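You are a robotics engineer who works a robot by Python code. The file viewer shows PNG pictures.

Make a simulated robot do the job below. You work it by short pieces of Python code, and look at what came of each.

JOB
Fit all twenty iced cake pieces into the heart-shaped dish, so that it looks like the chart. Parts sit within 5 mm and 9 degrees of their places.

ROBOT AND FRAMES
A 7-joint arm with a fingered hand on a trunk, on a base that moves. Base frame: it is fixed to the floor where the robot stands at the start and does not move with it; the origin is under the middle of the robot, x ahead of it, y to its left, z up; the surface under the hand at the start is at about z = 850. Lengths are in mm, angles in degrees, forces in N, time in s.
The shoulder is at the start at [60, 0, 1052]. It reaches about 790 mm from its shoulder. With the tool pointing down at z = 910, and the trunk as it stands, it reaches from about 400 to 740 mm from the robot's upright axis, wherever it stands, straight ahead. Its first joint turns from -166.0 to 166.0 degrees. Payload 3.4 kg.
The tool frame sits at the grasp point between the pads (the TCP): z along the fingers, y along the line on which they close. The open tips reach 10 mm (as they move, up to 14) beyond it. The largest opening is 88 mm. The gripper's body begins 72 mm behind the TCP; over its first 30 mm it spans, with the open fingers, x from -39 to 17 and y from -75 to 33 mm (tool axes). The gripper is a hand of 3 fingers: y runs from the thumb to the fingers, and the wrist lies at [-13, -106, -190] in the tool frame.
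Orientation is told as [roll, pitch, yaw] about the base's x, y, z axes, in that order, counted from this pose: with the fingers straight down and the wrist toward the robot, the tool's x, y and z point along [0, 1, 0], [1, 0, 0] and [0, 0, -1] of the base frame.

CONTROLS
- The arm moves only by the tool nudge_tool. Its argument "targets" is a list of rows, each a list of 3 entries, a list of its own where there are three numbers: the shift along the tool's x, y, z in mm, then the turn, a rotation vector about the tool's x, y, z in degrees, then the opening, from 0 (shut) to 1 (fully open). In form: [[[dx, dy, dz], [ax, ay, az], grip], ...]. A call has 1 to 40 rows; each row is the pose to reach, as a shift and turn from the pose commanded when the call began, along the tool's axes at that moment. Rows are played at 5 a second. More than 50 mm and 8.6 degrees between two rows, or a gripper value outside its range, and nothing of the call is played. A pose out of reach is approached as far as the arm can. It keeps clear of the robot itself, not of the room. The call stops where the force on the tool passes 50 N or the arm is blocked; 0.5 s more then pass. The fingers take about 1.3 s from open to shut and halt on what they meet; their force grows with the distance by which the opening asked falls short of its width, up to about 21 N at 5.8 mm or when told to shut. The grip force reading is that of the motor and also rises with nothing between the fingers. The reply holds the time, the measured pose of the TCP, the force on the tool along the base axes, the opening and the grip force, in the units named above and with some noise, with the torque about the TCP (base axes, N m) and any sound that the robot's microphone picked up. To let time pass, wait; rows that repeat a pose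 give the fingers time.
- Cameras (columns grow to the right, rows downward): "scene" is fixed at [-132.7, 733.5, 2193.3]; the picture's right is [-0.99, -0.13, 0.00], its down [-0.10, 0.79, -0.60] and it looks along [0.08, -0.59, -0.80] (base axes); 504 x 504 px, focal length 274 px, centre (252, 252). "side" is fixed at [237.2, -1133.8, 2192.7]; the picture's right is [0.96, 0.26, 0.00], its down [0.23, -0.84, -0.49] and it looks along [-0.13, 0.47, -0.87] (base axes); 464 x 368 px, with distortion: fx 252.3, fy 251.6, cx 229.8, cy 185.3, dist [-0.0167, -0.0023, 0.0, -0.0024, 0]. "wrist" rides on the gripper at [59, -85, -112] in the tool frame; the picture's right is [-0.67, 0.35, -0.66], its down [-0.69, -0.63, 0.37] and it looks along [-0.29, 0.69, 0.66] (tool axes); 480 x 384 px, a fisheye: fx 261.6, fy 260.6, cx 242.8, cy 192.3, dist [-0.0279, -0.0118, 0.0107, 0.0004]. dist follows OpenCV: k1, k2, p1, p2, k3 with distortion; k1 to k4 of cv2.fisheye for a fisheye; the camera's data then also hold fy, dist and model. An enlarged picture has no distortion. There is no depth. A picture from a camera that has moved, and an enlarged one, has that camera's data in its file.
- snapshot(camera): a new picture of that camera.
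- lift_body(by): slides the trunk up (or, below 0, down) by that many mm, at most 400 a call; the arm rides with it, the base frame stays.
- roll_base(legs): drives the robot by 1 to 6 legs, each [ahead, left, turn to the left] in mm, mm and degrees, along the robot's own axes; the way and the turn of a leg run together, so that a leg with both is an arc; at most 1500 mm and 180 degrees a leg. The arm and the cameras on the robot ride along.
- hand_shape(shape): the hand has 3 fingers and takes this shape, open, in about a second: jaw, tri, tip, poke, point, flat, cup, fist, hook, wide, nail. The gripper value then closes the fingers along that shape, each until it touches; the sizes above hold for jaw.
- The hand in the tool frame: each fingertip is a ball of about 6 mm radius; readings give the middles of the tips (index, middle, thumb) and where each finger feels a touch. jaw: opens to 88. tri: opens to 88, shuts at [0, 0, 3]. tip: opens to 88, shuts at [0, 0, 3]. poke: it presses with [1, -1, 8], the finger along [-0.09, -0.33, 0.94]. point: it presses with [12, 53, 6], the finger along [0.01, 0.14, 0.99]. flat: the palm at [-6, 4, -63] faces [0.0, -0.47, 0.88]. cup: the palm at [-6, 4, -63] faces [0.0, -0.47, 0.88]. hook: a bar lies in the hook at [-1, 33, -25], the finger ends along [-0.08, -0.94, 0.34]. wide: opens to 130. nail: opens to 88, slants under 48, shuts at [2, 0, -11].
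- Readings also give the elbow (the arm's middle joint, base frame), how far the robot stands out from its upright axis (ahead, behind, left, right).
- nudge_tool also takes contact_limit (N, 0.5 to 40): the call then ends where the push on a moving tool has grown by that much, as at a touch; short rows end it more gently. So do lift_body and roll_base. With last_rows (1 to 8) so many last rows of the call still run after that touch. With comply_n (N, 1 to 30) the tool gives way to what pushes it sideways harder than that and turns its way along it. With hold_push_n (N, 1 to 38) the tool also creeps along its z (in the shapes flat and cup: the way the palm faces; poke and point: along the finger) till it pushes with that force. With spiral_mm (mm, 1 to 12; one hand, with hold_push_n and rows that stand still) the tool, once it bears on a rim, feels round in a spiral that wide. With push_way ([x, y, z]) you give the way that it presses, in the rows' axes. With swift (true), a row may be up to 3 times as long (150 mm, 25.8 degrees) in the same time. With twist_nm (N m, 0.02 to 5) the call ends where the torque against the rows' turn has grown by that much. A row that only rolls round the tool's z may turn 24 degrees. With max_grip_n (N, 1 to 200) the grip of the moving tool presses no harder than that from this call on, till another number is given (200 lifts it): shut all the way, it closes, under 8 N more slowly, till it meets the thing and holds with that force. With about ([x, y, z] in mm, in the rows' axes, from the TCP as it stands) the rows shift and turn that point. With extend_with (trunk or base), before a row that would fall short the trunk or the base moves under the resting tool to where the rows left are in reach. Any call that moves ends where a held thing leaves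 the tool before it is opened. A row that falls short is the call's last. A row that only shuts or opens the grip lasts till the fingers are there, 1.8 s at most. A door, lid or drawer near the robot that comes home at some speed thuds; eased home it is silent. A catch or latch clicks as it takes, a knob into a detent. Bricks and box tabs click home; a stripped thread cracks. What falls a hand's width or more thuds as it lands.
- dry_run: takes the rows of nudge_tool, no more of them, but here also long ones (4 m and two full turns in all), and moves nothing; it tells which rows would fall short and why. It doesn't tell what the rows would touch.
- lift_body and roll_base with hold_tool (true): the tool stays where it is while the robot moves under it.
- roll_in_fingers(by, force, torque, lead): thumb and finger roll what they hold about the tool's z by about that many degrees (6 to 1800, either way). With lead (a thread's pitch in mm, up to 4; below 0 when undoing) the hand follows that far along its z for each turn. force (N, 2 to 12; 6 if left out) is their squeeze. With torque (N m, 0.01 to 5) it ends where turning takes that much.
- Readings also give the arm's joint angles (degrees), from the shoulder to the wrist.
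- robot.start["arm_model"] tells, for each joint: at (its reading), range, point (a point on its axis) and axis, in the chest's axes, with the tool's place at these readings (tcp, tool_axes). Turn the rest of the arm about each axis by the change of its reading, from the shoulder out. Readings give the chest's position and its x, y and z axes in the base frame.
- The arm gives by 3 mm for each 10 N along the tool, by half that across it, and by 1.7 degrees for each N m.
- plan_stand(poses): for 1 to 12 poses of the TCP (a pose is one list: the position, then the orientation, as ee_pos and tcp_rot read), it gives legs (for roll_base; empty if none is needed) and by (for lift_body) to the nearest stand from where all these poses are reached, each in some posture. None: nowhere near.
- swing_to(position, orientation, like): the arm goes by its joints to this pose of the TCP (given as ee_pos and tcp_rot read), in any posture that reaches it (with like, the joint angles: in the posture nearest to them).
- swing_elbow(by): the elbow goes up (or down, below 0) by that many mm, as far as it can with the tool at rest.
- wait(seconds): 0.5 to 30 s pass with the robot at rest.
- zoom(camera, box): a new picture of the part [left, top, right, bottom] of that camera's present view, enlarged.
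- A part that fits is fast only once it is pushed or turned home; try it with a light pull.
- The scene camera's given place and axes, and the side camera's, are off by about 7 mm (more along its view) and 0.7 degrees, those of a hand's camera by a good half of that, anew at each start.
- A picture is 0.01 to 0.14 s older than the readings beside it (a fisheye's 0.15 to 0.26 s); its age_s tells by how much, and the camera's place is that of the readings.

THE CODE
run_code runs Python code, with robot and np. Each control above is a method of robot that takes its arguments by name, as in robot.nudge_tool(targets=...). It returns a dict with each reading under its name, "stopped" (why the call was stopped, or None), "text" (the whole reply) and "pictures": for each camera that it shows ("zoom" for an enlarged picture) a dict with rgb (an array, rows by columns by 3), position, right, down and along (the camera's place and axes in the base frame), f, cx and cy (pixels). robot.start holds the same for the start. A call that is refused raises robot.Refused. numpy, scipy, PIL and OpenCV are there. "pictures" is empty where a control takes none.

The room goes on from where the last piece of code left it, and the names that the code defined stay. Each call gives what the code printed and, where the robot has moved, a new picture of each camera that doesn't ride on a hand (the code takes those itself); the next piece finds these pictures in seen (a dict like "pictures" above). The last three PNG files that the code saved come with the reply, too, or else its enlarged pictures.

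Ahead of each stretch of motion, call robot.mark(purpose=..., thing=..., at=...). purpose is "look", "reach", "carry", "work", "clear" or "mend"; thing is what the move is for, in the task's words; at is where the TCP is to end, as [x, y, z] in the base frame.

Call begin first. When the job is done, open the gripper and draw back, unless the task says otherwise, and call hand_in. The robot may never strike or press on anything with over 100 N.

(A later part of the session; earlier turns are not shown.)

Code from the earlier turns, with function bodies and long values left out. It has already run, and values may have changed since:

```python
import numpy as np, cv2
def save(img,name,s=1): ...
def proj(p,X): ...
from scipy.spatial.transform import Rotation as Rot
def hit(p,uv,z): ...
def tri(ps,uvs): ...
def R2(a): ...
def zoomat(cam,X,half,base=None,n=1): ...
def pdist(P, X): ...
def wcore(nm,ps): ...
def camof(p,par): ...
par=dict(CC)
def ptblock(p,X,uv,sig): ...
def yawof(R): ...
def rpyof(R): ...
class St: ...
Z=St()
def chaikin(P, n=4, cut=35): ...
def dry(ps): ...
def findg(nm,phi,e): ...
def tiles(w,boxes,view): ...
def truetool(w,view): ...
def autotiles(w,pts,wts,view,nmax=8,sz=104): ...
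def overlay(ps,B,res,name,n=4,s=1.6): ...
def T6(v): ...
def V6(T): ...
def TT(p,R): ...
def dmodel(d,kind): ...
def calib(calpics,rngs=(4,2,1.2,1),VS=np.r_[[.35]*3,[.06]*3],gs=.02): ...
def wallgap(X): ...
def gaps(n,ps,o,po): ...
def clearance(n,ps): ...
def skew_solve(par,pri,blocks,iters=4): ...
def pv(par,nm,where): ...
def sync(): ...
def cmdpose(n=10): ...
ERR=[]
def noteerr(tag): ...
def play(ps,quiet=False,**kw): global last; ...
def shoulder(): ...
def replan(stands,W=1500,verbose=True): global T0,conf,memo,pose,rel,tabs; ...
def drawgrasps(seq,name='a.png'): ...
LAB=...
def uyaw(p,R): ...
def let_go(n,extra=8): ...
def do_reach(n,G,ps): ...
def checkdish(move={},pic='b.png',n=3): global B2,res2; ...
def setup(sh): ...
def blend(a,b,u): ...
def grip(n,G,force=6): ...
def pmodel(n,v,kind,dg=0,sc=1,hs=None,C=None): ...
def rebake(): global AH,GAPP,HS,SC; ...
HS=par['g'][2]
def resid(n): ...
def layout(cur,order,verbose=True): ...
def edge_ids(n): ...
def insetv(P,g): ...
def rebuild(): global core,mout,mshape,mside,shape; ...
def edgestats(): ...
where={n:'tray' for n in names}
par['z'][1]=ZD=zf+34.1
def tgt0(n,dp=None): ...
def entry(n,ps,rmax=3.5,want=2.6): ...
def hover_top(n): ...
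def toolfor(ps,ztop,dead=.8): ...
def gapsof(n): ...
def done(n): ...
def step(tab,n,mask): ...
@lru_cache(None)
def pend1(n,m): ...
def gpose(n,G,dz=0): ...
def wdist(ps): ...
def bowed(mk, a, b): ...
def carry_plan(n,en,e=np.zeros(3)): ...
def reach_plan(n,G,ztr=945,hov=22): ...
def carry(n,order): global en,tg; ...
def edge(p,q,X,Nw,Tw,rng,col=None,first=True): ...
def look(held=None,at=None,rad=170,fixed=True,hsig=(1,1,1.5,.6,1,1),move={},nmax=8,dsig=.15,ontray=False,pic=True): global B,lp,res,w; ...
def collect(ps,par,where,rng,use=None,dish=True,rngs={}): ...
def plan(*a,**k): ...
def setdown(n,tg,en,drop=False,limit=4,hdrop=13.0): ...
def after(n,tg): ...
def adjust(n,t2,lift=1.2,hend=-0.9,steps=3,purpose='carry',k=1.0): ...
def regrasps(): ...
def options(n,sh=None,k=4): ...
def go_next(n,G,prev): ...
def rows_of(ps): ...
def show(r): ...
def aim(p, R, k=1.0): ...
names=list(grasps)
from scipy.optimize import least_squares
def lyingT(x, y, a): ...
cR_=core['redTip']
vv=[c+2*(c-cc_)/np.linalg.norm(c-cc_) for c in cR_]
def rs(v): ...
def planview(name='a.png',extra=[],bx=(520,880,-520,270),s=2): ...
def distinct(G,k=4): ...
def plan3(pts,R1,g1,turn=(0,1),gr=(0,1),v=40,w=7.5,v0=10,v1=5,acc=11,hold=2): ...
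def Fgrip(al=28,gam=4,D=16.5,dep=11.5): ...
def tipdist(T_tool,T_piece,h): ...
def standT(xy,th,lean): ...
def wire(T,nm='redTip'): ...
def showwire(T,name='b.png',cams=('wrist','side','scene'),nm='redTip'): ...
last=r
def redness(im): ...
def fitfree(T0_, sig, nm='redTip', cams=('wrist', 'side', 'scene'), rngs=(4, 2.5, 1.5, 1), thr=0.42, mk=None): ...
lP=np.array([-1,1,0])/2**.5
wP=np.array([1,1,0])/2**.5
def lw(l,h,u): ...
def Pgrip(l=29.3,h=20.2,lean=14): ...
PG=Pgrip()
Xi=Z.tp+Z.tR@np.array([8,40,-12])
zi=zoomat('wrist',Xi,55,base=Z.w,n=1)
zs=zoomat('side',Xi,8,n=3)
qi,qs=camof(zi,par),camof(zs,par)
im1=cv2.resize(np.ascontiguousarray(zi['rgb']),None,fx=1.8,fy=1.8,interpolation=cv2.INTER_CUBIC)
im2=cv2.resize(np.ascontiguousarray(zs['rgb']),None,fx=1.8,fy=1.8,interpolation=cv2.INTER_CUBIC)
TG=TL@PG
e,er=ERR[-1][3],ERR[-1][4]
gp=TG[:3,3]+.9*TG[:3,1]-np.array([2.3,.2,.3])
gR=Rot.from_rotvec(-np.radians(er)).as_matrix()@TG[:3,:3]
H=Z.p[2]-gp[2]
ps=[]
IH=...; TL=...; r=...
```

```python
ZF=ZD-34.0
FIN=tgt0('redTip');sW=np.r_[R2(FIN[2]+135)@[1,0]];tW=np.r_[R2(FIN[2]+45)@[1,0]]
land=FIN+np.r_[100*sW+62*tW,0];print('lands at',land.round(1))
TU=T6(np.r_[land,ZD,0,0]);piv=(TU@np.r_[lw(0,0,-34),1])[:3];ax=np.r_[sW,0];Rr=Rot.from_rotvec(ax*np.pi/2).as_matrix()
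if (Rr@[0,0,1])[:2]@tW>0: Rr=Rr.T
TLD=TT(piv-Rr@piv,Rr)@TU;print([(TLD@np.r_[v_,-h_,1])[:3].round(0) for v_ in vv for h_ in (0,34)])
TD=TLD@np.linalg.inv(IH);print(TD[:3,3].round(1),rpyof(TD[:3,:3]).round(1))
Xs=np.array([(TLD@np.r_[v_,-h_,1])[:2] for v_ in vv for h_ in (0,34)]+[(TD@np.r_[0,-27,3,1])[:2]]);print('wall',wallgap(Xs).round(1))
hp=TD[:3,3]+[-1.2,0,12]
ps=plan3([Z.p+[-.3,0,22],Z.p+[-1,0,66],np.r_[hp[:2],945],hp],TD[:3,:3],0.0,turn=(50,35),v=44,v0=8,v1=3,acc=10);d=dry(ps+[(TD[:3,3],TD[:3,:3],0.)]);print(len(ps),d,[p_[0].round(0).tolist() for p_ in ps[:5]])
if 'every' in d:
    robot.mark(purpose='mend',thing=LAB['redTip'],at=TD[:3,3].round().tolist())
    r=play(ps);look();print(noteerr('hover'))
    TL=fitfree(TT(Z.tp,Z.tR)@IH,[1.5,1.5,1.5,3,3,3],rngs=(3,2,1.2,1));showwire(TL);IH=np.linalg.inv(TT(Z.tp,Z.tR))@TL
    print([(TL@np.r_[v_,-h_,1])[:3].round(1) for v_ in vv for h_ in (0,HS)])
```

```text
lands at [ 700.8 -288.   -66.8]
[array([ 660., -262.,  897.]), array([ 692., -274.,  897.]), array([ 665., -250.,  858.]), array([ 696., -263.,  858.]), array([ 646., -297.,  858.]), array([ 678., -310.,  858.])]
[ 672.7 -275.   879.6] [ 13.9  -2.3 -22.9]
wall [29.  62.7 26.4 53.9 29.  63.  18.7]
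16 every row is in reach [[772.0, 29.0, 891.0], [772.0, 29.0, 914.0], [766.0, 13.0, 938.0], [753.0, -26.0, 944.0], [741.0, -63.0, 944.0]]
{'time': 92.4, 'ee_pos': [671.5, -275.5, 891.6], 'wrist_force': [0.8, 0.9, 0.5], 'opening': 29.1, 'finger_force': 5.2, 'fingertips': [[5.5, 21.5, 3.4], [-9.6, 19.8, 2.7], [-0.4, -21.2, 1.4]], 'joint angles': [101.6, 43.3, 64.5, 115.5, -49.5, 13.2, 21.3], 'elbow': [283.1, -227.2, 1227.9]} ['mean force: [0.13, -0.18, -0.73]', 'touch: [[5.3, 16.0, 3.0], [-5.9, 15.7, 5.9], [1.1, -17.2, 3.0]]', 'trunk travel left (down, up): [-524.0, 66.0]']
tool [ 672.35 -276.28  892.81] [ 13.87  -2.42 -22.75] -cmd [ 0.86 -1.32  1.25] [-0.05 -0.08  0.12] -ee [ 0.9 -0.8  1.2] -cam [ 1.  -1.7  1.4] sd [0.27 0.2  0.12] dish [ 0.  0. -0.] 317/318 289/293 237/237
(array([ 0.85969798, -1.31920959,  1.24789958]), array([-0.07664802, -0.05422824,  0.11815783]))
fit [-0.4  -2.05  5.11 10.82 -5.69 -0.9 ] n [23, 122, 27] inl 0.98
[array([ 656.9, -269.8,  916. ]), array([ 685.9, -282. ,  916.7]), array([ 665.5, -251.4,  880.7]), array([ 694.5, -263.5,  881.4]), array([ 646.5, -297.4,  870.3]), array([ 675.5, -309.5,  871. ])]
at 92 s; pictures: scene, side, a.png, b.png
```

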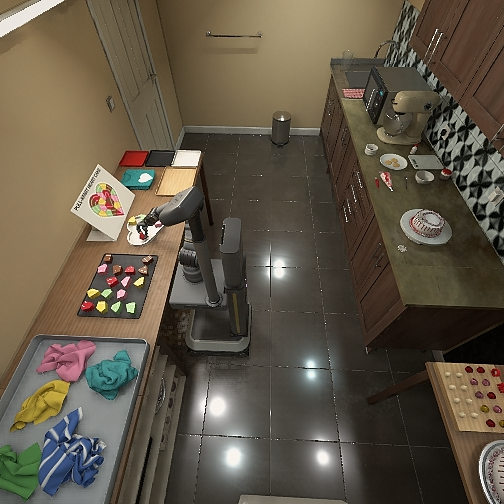

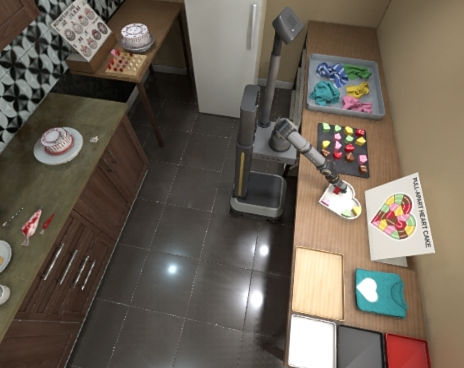

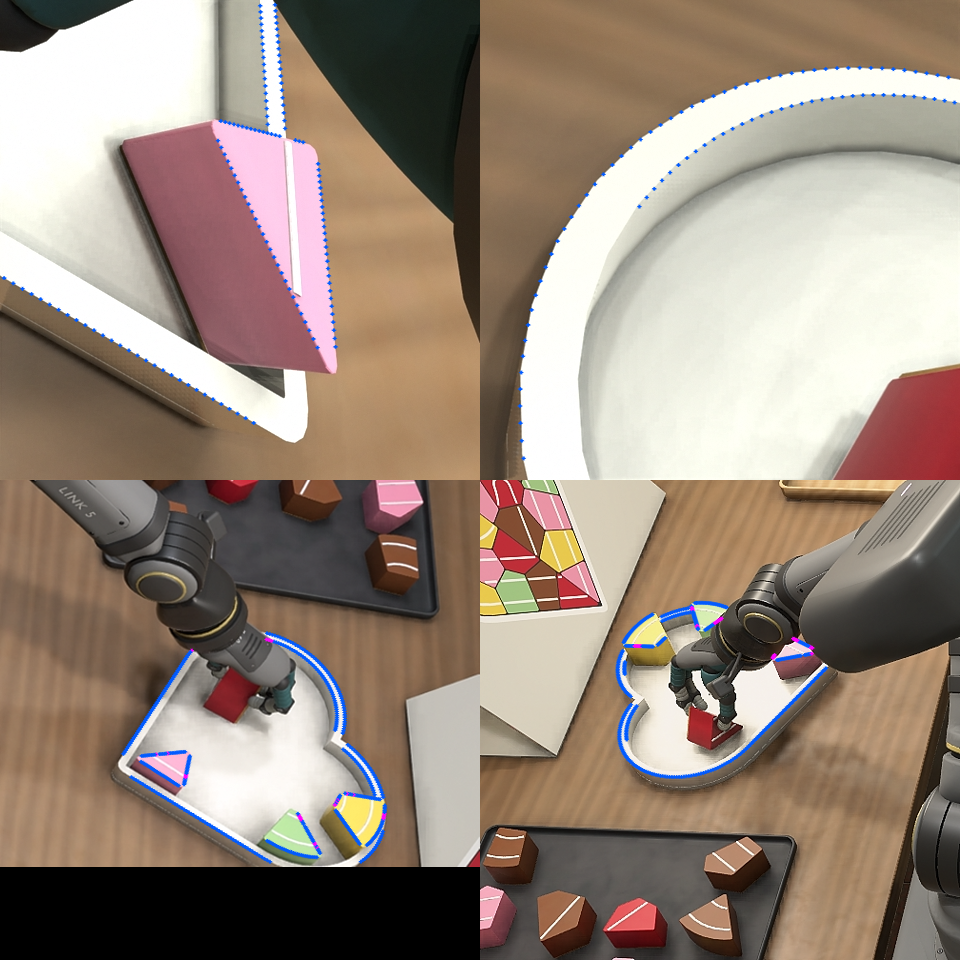

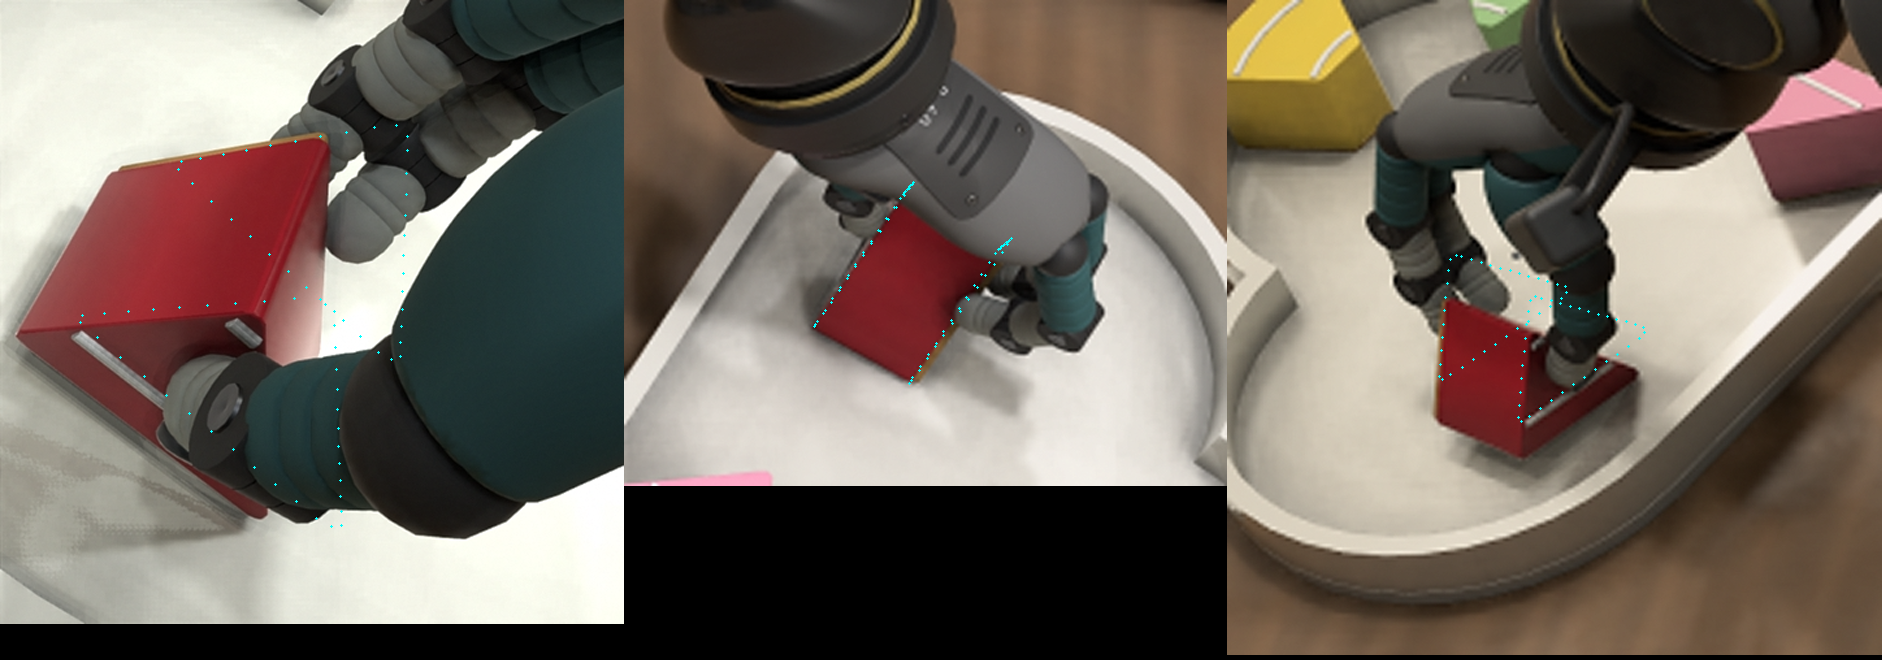

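```python
c_=(TL@np.r_[0,0,-17,1])[:3];zw=zoomat('wrist',c_,70,base=Z.w,n=1);zw['view']=Z.view;zs=zoomat('side',c_,14);zc=zoomat('scene',c_,14)
OB=[(zw,[(1,0,(17,335)),(1,1,(118,170)),(0,1,(325,138)),(0,0,(262,322)),(2,0,(268,517))]),(zc,[(1,0,(296,457)),(1,1,(211,420)),(0,1,(220,298)),(2,0,(411,372))]),(zs,[(2,0,(188,325)),(2,1,(288,382))])]
def Tv(v,T): c=(T@np.r_[0,0,-17,1])[:3];R=Rot.from_rotvec(np.radians(v[3:])).as_matrix();return TT(c+v[:3]-R@c,R)@T
def rs(v):
    T=Tv(v,TL);return np.concatenate([proj(camof(p,par),(T@np.r_[vv[i],-HS*kd,1])[:3])-np.array(uv)/1.3 for p,ob in OB for i,kd,uv in ob])
f_=least_squares(rs,np.zeros(6));print(f_.x.round(1),f_.fun.round(1));TL=Tv(f_.x,TL)
TL=fitfree(TL,[1,1,1,2,2,2],rngs=(1.5,1.2,1));showwire(TL);IH=np.linalg.inv(TT(Z.tp,Z.tR))@TL
print([(TL@np.r_[v_,-h_,1])[:3].round(1) for v_ in vv for h_ in (0,HS)])
for t in last['fingertips']:
    x=(np.linalg.inv(IH)@np.r_[t,1])[:3]-np.r_[cR_[2],0];print('l %.1f h %.1f u %.1f'%(x@lP,x@wP+2,x[2]))
```

```text
[ 2.   6.3 -9.5  2.9 -0.9  4.1] [-0.3 -1.3 -5.9  2.1  2.9  1.6 -2.7 -1.4 -0.3  0.8 -1.3 -2.1 -0.9 -1.8  1.6 -3.8  0.5 -3.4  1.2  4.   0.2 -0.3]
fit [ 0.73  0.47 -1.33  2.44  0.1  -0.7 ] n [21, 114, 63] inl 0.77
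[array([ 658.8, -266.5,  905.7]), array([ 688.4, -276.9,  905.8]), array([ 666.7, -244.3,  872.4]), array([ 696.3, -254.8,  872.5]), array([ 650.6, -290.2,  857.5]), array([ 680.2, -300.6,  857.6])]
l 32.5 h 26.2 u -37.9
l 17.5 h 27.8 u -35.5
l 28.6 h 26.3 u 5.1
at 92 s; pictures: b.png
```

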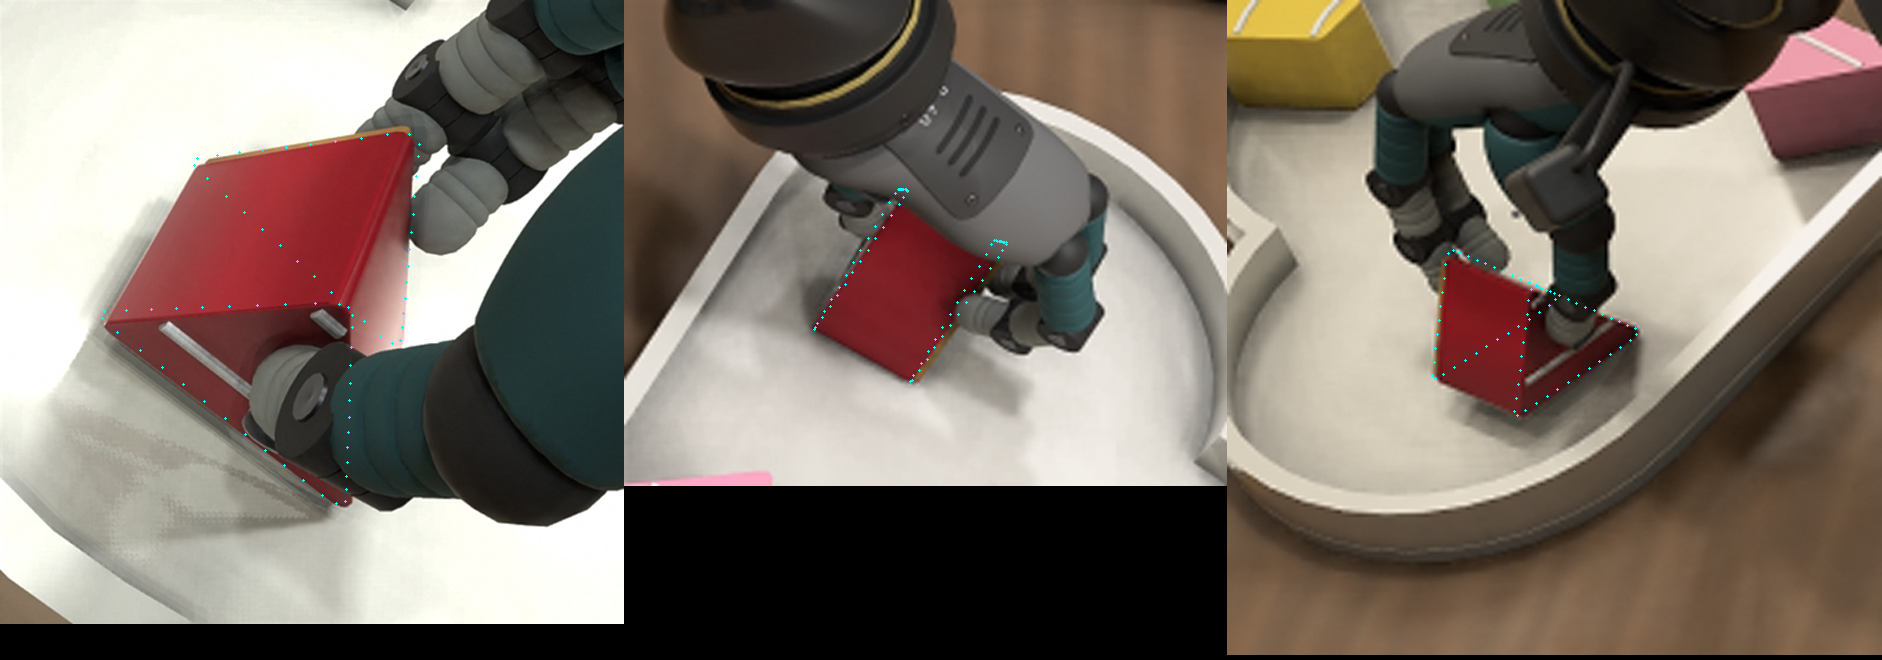

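```python
a_=np.degrees(np.arctan2(TL[1,2],TL[0,2]));pT=(TL@np.r_[cR_[2],-17,1])[:3]
Tn=lyingT(0,0,a_);q_=(Tn@np.r_[cR_[2],-17,1])[:3];Tn[:3,3]+=np.r_[pT[:2],ZF+2]-q_
TD=Tn@np.linalg.inv(IH);print(a_,pT.round(1),TD[:3,3].round(1),rpyof(TD[:3,:3]).round(1))
gp=TD[:3,3]-np.array([1,-.8,.6]);ps=[blend((Z.p,Z.R),(gp,TD[:3,:3]),u)+(0.0,) for u in (.25,.55,.85,1,1,1)]
print(dry(ps));robot.mark(purpose='mend',thing=LAB['redTip'],at=gp.round().tolist())
r=play(ps,contact_limit=4);look();print(noteerr('down'))
TL=fitfree(Tn,[2,2,1,3,3,3],rngs=(3,2,1.2,1));showwire(TL);IH=np.linalg.inv(TT(Z.tp,Z.tR))@TL
print([(TL@np.r_[v_,-h_,1])[:3].round(1) for v_ in vv for h_ in (0,HS)])
for t in last['fingertips']:
    x=(np.linalg.inv(IH)@np.r_[t,1])[:3]-np.r_[cR_[2],0];print('l %.1f h %.1f u %.1f'%(x@lP,x@wP+2,x[2]))
```

```text
160.58566650901557 [ 667.1 -294.4  858.8] [ 675.5 -267.5  885.7] [ -3.5  -3.1 -21.9]
every row is in reach
{'time': 93.9, 'ee_pos': [671.8, -271.3, 884.3], 'wrist_force': [-0.3, 0.0, -0.5], 'opening': 29.3, 'finger_force': 4.9, 'fingertips': [[4.7, 21.5, 3.3], [-9.6, 19.8, 2.7], [1.1, -21.0, 2.4]], 'joint angles': [78.4, 26.4, 41.9, 119.0, -57.2, 4.7, 37.7], 'elbow': [334.8, -165.9, 1272.7]} ['touch: [[4.2, 17.9, 2.5], [-5.0, 17.1, 6.3], [1.0, -15.5, 3.5]]', 'trunk travel left (down, up): [-524.0, 66.0]', "stopped in row 5: the force on the tool changed by as much as was asked; the commanded pose now lies on the row's line, as far along as the tool got"]
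tool [ 672.48 -269.97  885.35] [  1.73  -2.74 -21.78] -cmd [-0.95 -0.61  1.14] [-0.6  -0.1   0.43] -ee [0.7 1.3 1.1] -cam [-0.7  0.3  1.5] sd [0.36 0.31 0.17] dish [ 0.1   0.07 -0.04] 214/242 268/269 236/237
(array([-0.95491993, -0.61039922,  1.13646084]), array([-0.59113416,  0.13404399,  0.39746691]))
fit [-0.29 -1.15  0.06  6.27 -4.   -1.42] n [12, 172, 33] inl 0.88
[array([ 661.4, -258. ,  897.2]), array([ 690.7, -269.3,  898. ]), array([ 668.5, -242.2,  860.3]), array([ 697.9, -253.5,  861.2]), array([ 650.7, -289.5,  854.1]), array([ 680. , -300.7,  855. ])]
l 31.9 h 25.3 u -35.9
l 17.8 h 27.2 u -34.0
l 29.0 h 25.6 u 6.6
at 94 s; pictures: scene, side, a.png, b.png
```

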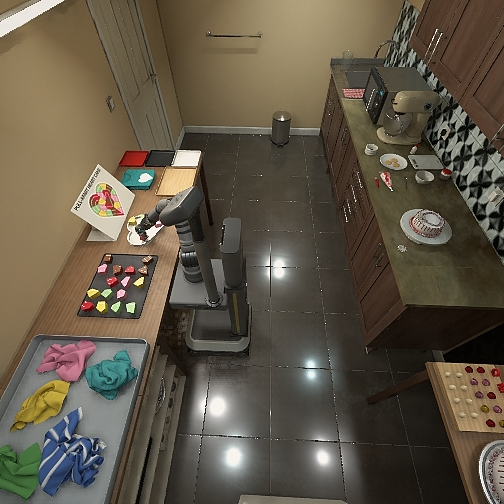

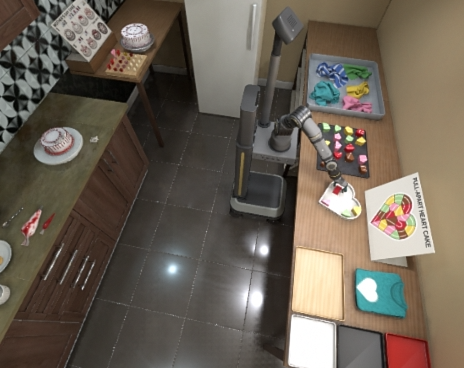

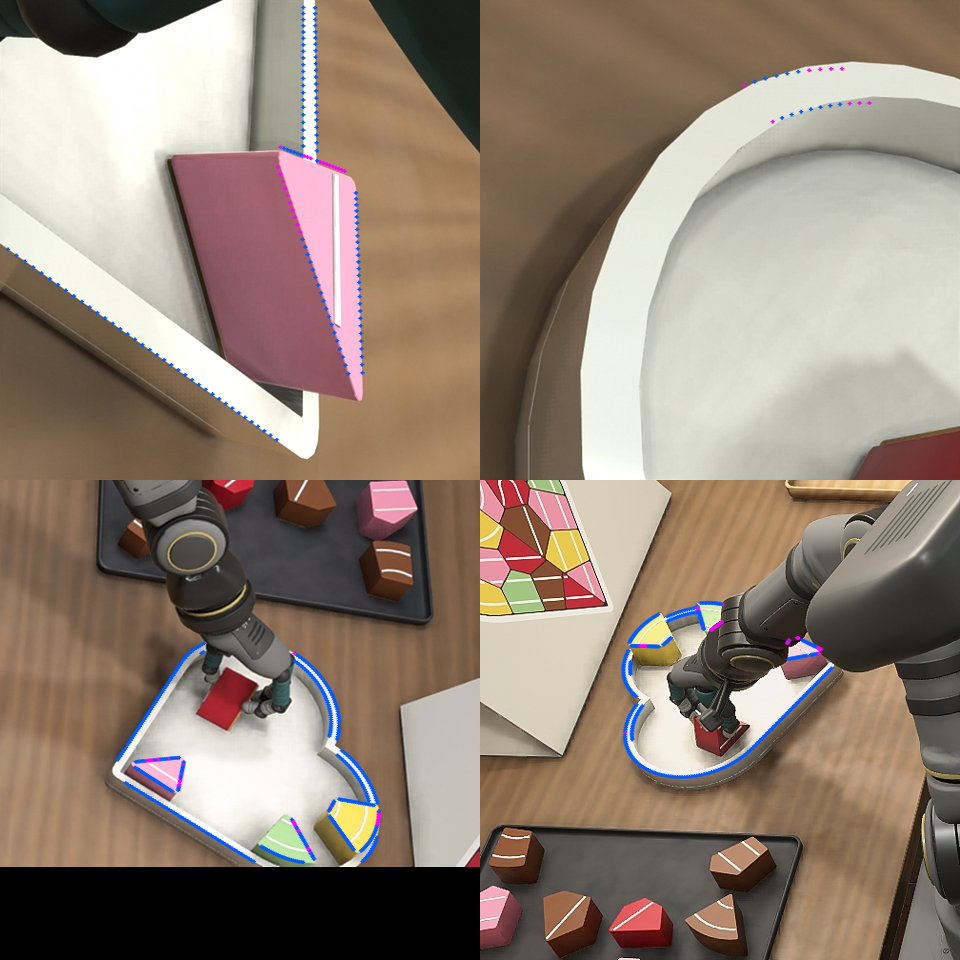

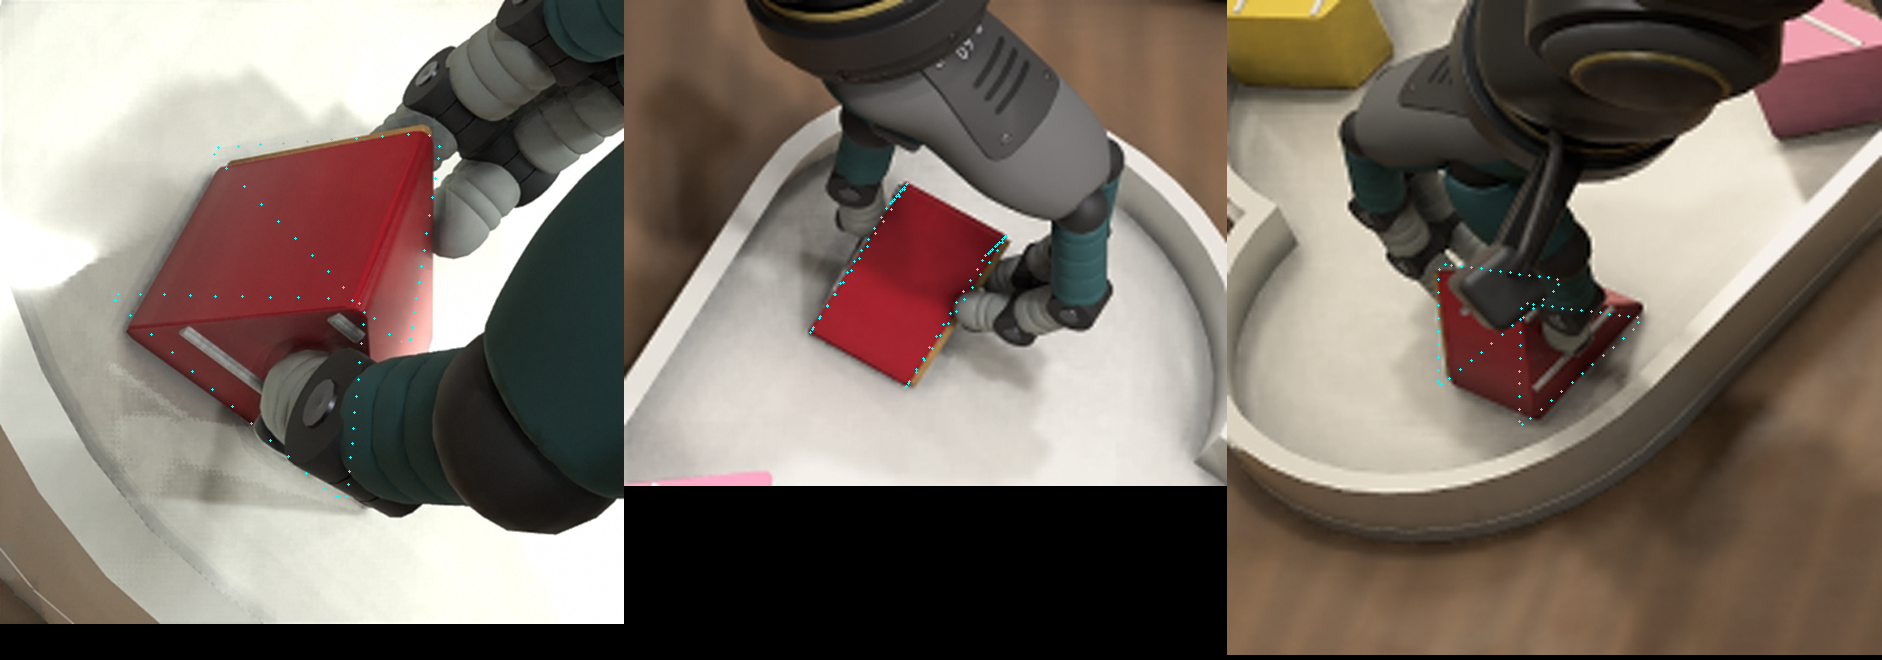

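```python
robot.mark(purpose='mend',thing=LAB['redTip'],at=Z.p.round().tolist())
r=play([(Z.p,Z.R,46/88)]);look();print(noteerr('down'))
Tn[:3,3]+=[-1,-1,0]
TL=fitfree(Tn,[3,3,.1,.1,.1,4],rngs=(4,3,2,1.2,1),thr=.3);showwire(TL)
print([(TL@np.r_[v_,-h_,1])[:3].round(1) for v_ in vv for h_ in (0,HS)])
IH=np.linalg.inv(TT(Z.tp,Z.tR))@TL
for t in last['fingertips']:
    x=(np.linalg.inv(IH)@np.r_[t,1])[:3]-np.r_[cR_[2],0];print('l %.1f h %.1f u %.1f'%(x@lP,x@wP+2,x[2]))
```

```text
{'time': 95.2, 'ee_pos': [672.2, -269.5, 885.1], 'wrist_force': [-0.3, -0.5, 0.2], 'opening': 44.0, 'finger_force': 0.1, 'fingertips': [[5.2, 29.3, 2.7], [-8.7, 27.1, 3.2], [-0.3, -28.6, 4.0]], 'joint angles': [78.6, 26.6, 42.0, 119.0, -57.3, 4.5, 37.7], 'elbow': [334.1, -167.9, 1272.3]} ['mean force: [-0.36, -0.08, 0.11]', 'trunk travel left (down, up): [-524.0, 66.0]']
tool [ 673.97 -270.75  884.14] [  2.25  -2.79 -22.12] -cmd [ 0.54 -1.39 -0.07] [-0.08 -0.14  0.09] -ee [ 1.8 -1.3 -1. ] -cam [ 0.1 -1.  -0.9] sd [0.21 0.19 0.13] dish [-0.09  0.    0.01] 399/399 265/266 236/237
(array([ 0.53634606, -1.39048831, -0.07071577]), array([-0.13077051, -0.10274562,  0.08525587]))
fit [-0.11 -2.   -0.01 -0.03 -1.32 -0.57] n [21, 180, 85] inl 0.74
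[array([ 661.6, -257.2,  896.3]), array([ 691.2, -267.9,  897. ]), array([ 666.8, -245.4,  857.6]), array([ 696.3, -256.2,  858.3]), array([ 649.4, -293.2,  857.5]), array([ 678.9, -304. ,  858.2])]
l 32.1 h 25.6 u -45.5
l 18.3 h 24.6 u -42.8
l 28.8 h 22.5 u 12.5
at 95 s; pictures: scene, side, a.png, b.png
```

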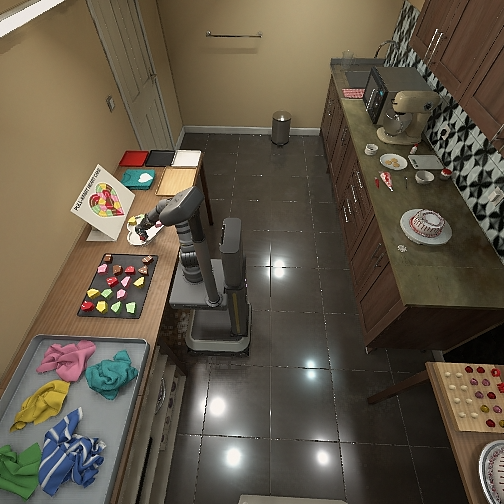

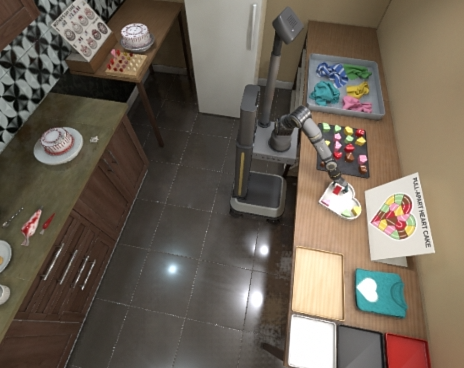

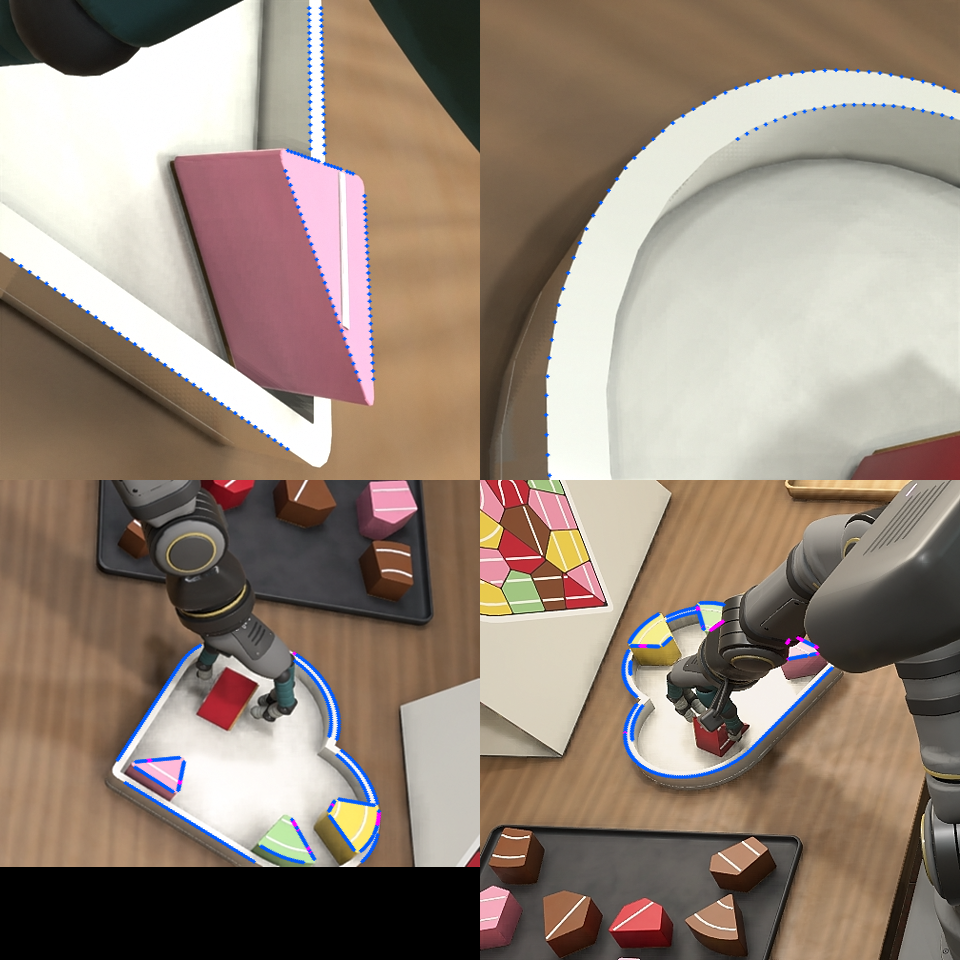

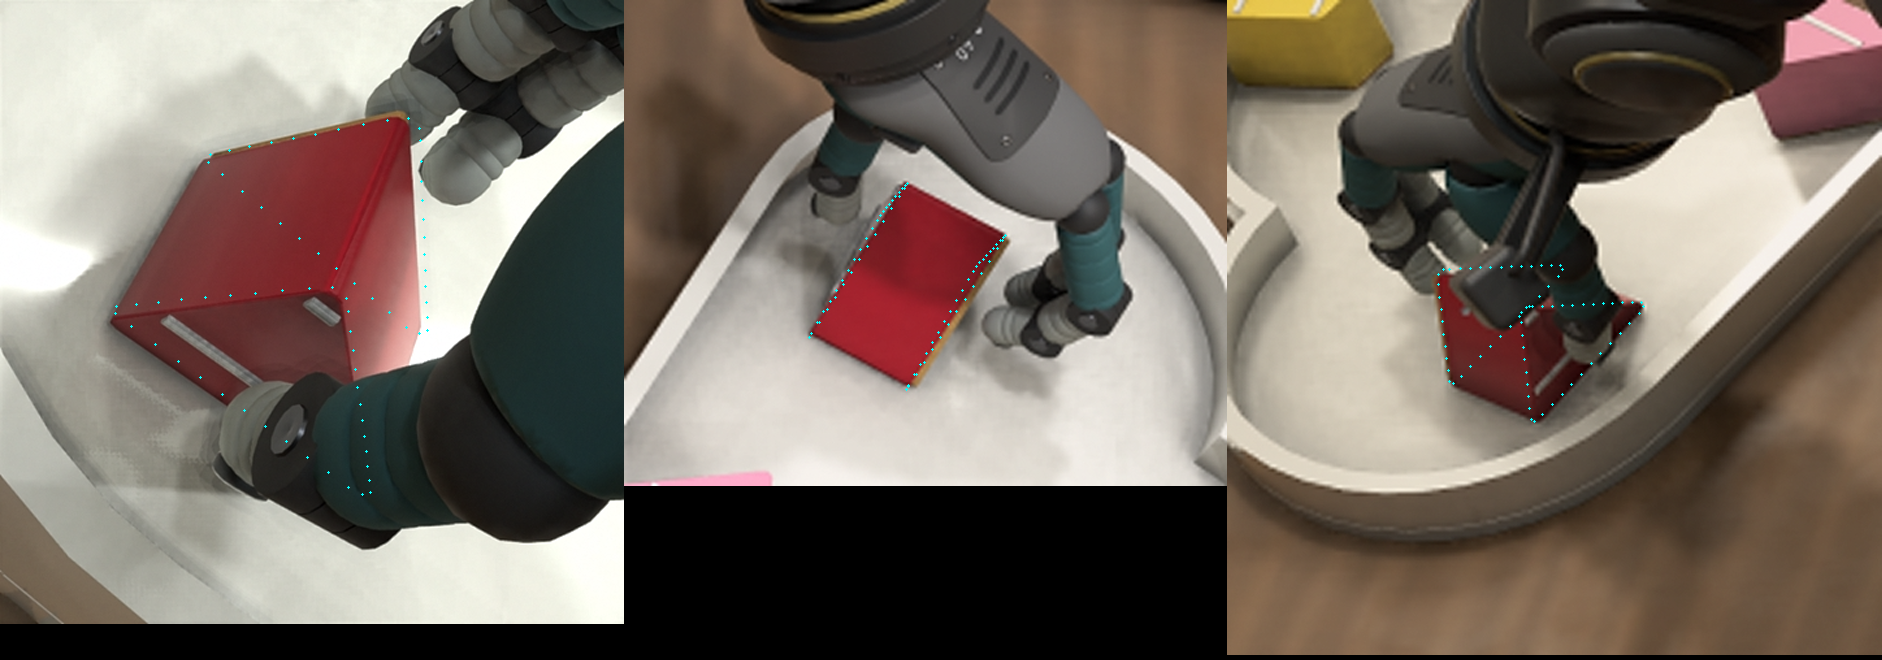

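```python
a_=np.degrees(np.arctan2(TL[1,2],TL[0,2]));uW=np.r_[R2(a_)@[1,0],0];lW=TL[:3,:3]@lP;lW[2]=0;lW/=np.linalg.norm(lW)
O=(TL@np.r_[lw(33.3,0,-HS),1])[:3];O[2]=ZF
def arc(th,h0=28.5,up=2.0):
    t=np.radians(th);h=h0-6*t+up*min(1,th/15);y,z=37.4*np.cos(t)-h*np.sin(t),37.4*np.sin(t)+h*np.cos(t)
    y2,z2=-2.6+40*np.cos(t)-(h-.7)*np.sin(t),40*np.sin(t)+(h-.7)*np.cos(t)
    return (y2,z2) if z2>z else (y,z)
way=[(43.5,25,54),(40.5,26.5,62),(38,28,62)]+[arc(t)+(62,) for t in (7,15,25,36,47,58)]+[(-7,46.5,62),(-11,50,62),(-13,58,62),(-13,58,62),(-13,58,62)]
e=np.array([.8,-1,.2]);ps=[(O+y_*uW+[0,0,z_]-Z.tR@np.array([0,-(g_/2+5.8),2.8])-e,Z.R,g_/88) for y_,z_,g_ in way]
print(np.round(way,1).tolist(),[(p_[0]-Z.p).round(1).tolist() for p_ in ps[:3]],dry(ps))
robot.mark(purpose='mend',thing=LAB['redTip'],at=ps[-1][0].round().tolist())
r=play(ps)
w=robot.snapshot(camera='wrist')['pictures']['wrist'];c_=O-20*uW+[0,0,20]
zs=zoomat('side',c_,20,n=1);zc=zoomat('scene',c_,20,n=1)
save(w['rgb'],'a.png',2);save(np.hstack([cv2.resize(zs['rgb'],(868,700),interpolation=cv2.INTER_CUBIC),cv2.resize(zc['rgb'],(700,700),interpolation=cv2.INTER_CUBIC)]),'c.png')
```

```text
[[43.5, 25.0, 54.0], [40.5, 26.5, 62.0], [38.0, 28.0, 62.0], [33.6, 33.0, 62.0], [28.6, 37.6, 62.0], [22.2, 41.5, 62.0], [14.5, 44.6, 62.0], [6.5, 46.2, 62.0], [-1.5, 46.5, 62.0], [-7.0, 46.5, 62.0], [-11.0, 50.0, 62.0], [-13.0, 58.0, 62.0], [-13.0, 58.0, 62.0], [-13.0, 58.0, 62.0]] [[6.1, 1.9, 1.8], [12.6, -0.7, 3.5], [14.9, -1.5, 5.0]] every row is in reach
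{'time': 99.0, 'ee_pos': [736.9, -289.3, 919.0], 'wrist_force': [0.7, 0.2, 0.7], 'opening': 62.5, 'finger_force': 0.1, 'fingertips': [[5.0, 37.2, 3.2], [-9.0, 37.1, 2.9], [0.5, -37.1, 2.9]], 'joint angles': [77.4, 37.2, 50.2, 101.1, -52.3, 19.4, 28.9], 'elbow': [351.4, -199.8, 1246.6]} ['mean force: [-0.03, -0.14, 0.15]', 'trunk travel left (down, up): [-524.0, 66.0]']
at 99 s; pictures: scene, side, a.png, c.png
```

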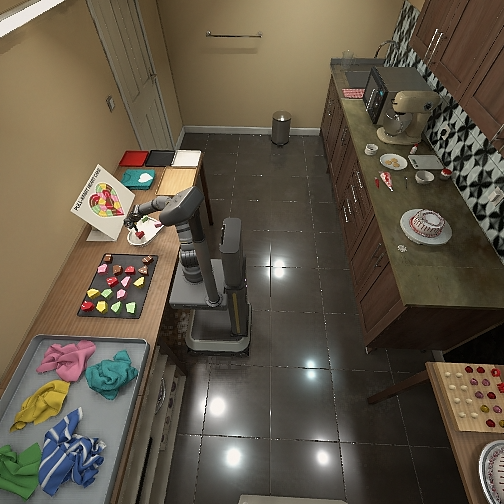

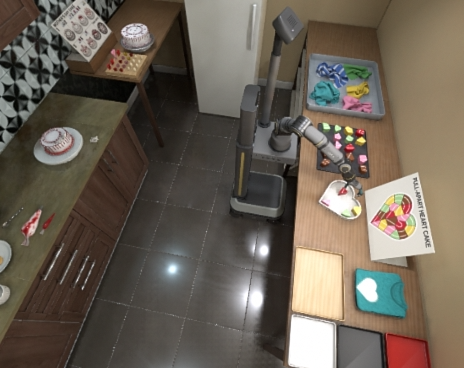

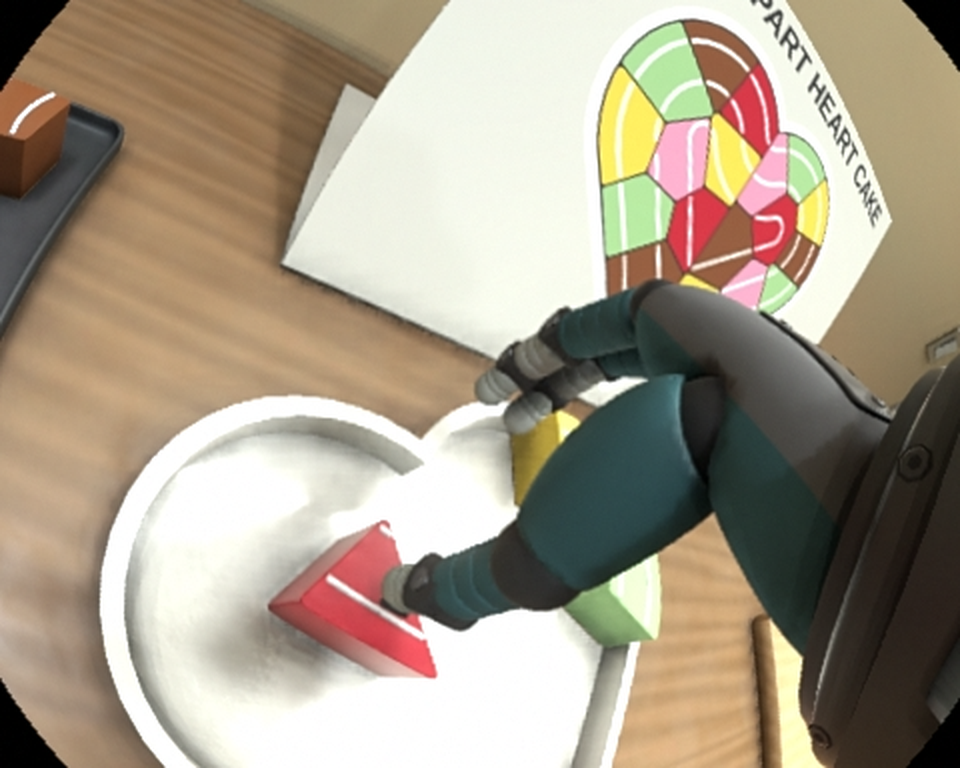

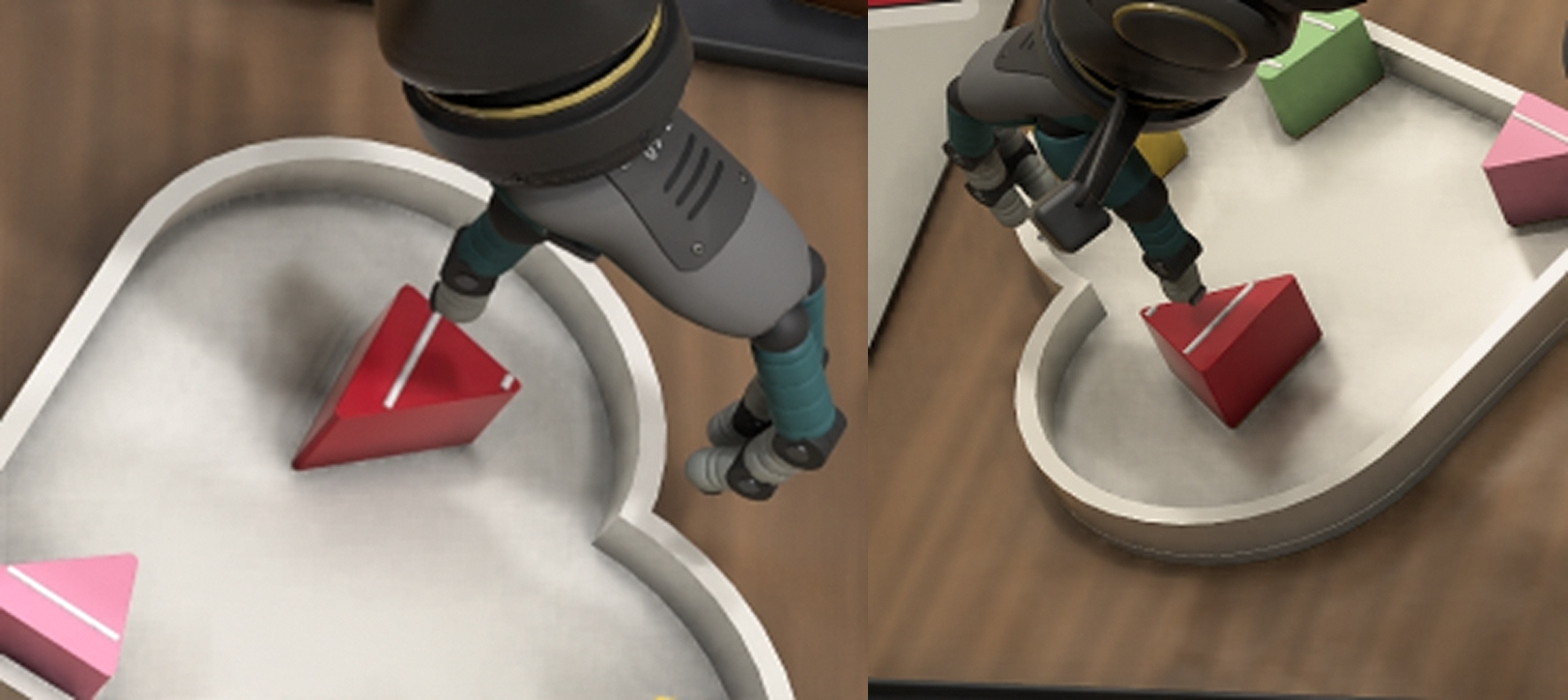

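```python
qs=camof(zs,par);sx=868/zs['rgb'].shape[1];sy=700/zs['rgb'].shape[0]
Pw=np.array([hit(qs,np.array([u/sx,v/sy]),ZD)[:2] for u,v in ((520,385),(408,287),(337,415))]);Vm=np.array(vv)
a0,b0=Vm.mean(0),Pw.mean(0);M_=(Pw-b0).T@(Vm-a0);th=np.degrees(np.arctan2(M_[1,0]-M_[0,1],M_[0,0]+M_[1,1]))
par['redTip']=np.r_[b0-R2(th)@a0,th];where['redTip']='dish';print(par['redTip'])
look(move={'redTip':(2,2,4)});print(noteerr('hover'))
def checktray(move,c=None,pic='b.png',n=3,half=(38,42)):
    global B2,res2
    c=np.r_[np.mean([par[m][:2] for m in move],0),885] if c is None else c;fx=[zoomat('side',c,half[0],n=n),zoomat('scene',c,half[1],n=n)];pri={};use=[m for m in names if where[m]=='tray']
    for p,k in zip(fx,('ds','dc')): p['view']=k;par[k]=np.zeros(6);pri[k]=(np.zeros(6),np.r_[[.15]*3,[.002]*3])
    for m in use: pri[m]=(par[m].copy(),np.array(move.get(m,(.15,.15,.3)),float))
    for rng in (3.5,2.5,1.5,1,.8):
        B2=collect(fx,par,where,min(rng,1),use=use,rngs={m:rng for m in move});res2,sd=skew_solve(par,pri,B2)
    for m in use:
        es=[e for e,b in zip(res2,B2) if b[1][0]==m];e=np.concatenate(es) if es else np.zeros(1)
        if m in move or np.abs(par[m]-pri[m][0]).max()>.25: print('  ',m,par[m].round(2),'chg',(par[m]-pri[m][0]).round(2),'sd',sd[m].round(2),len(e),'%d%%'%(100*np.mean(abs(e)<.45)))
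    overlay(fx,B2,res2,pic,s=1.5)
checktray({m:(3,3,6) for m in ('redT','pinkR','brownC')})
```

```text
[ 702.41385811 -282.20755459  -64.2721644 ]
tool [ 737.72 -290.06  919.49] [  2.27  -2.8  -22.12] -cmd [ 1.44 -1.75  0.24] [-0.06 -0.16  0.09] -ee [ 0.8 -0.8  0.5] -cam [-0.1 -1.1  0.2] sd [0.26 0.23 0.16] dish [-0.03 -0.05  0.01] 260/261 359/363 238/242
   redTip [ 702.63 -281.77  -64.34] chg [ 0.22  0.44 -0.07] sd [0.13 0.14 0.32] 62/64 66/73 50/71
(array([ 1.44041788, -1.75234384,  0.23573784]), array([-0.11847436, -0.1215567 ,  0.08579487]))
   redT [728.43  63.15 226.75] chg [-0.05  0.    0.13] sd [0.14 0.13 0.43] 154 96%
   brownC [731.42 -13.53 206.13] chg [-0.03  0.06 -0.14] sd [0.12 0.14 0.47] 180 95%
   pinkR [814.    -6.38 153.83] chg [-0.17  0.27 -0.17] sd [0.11 0.13 0.48] 189 97%
at 99 s; pictures: a.png, b.png
```

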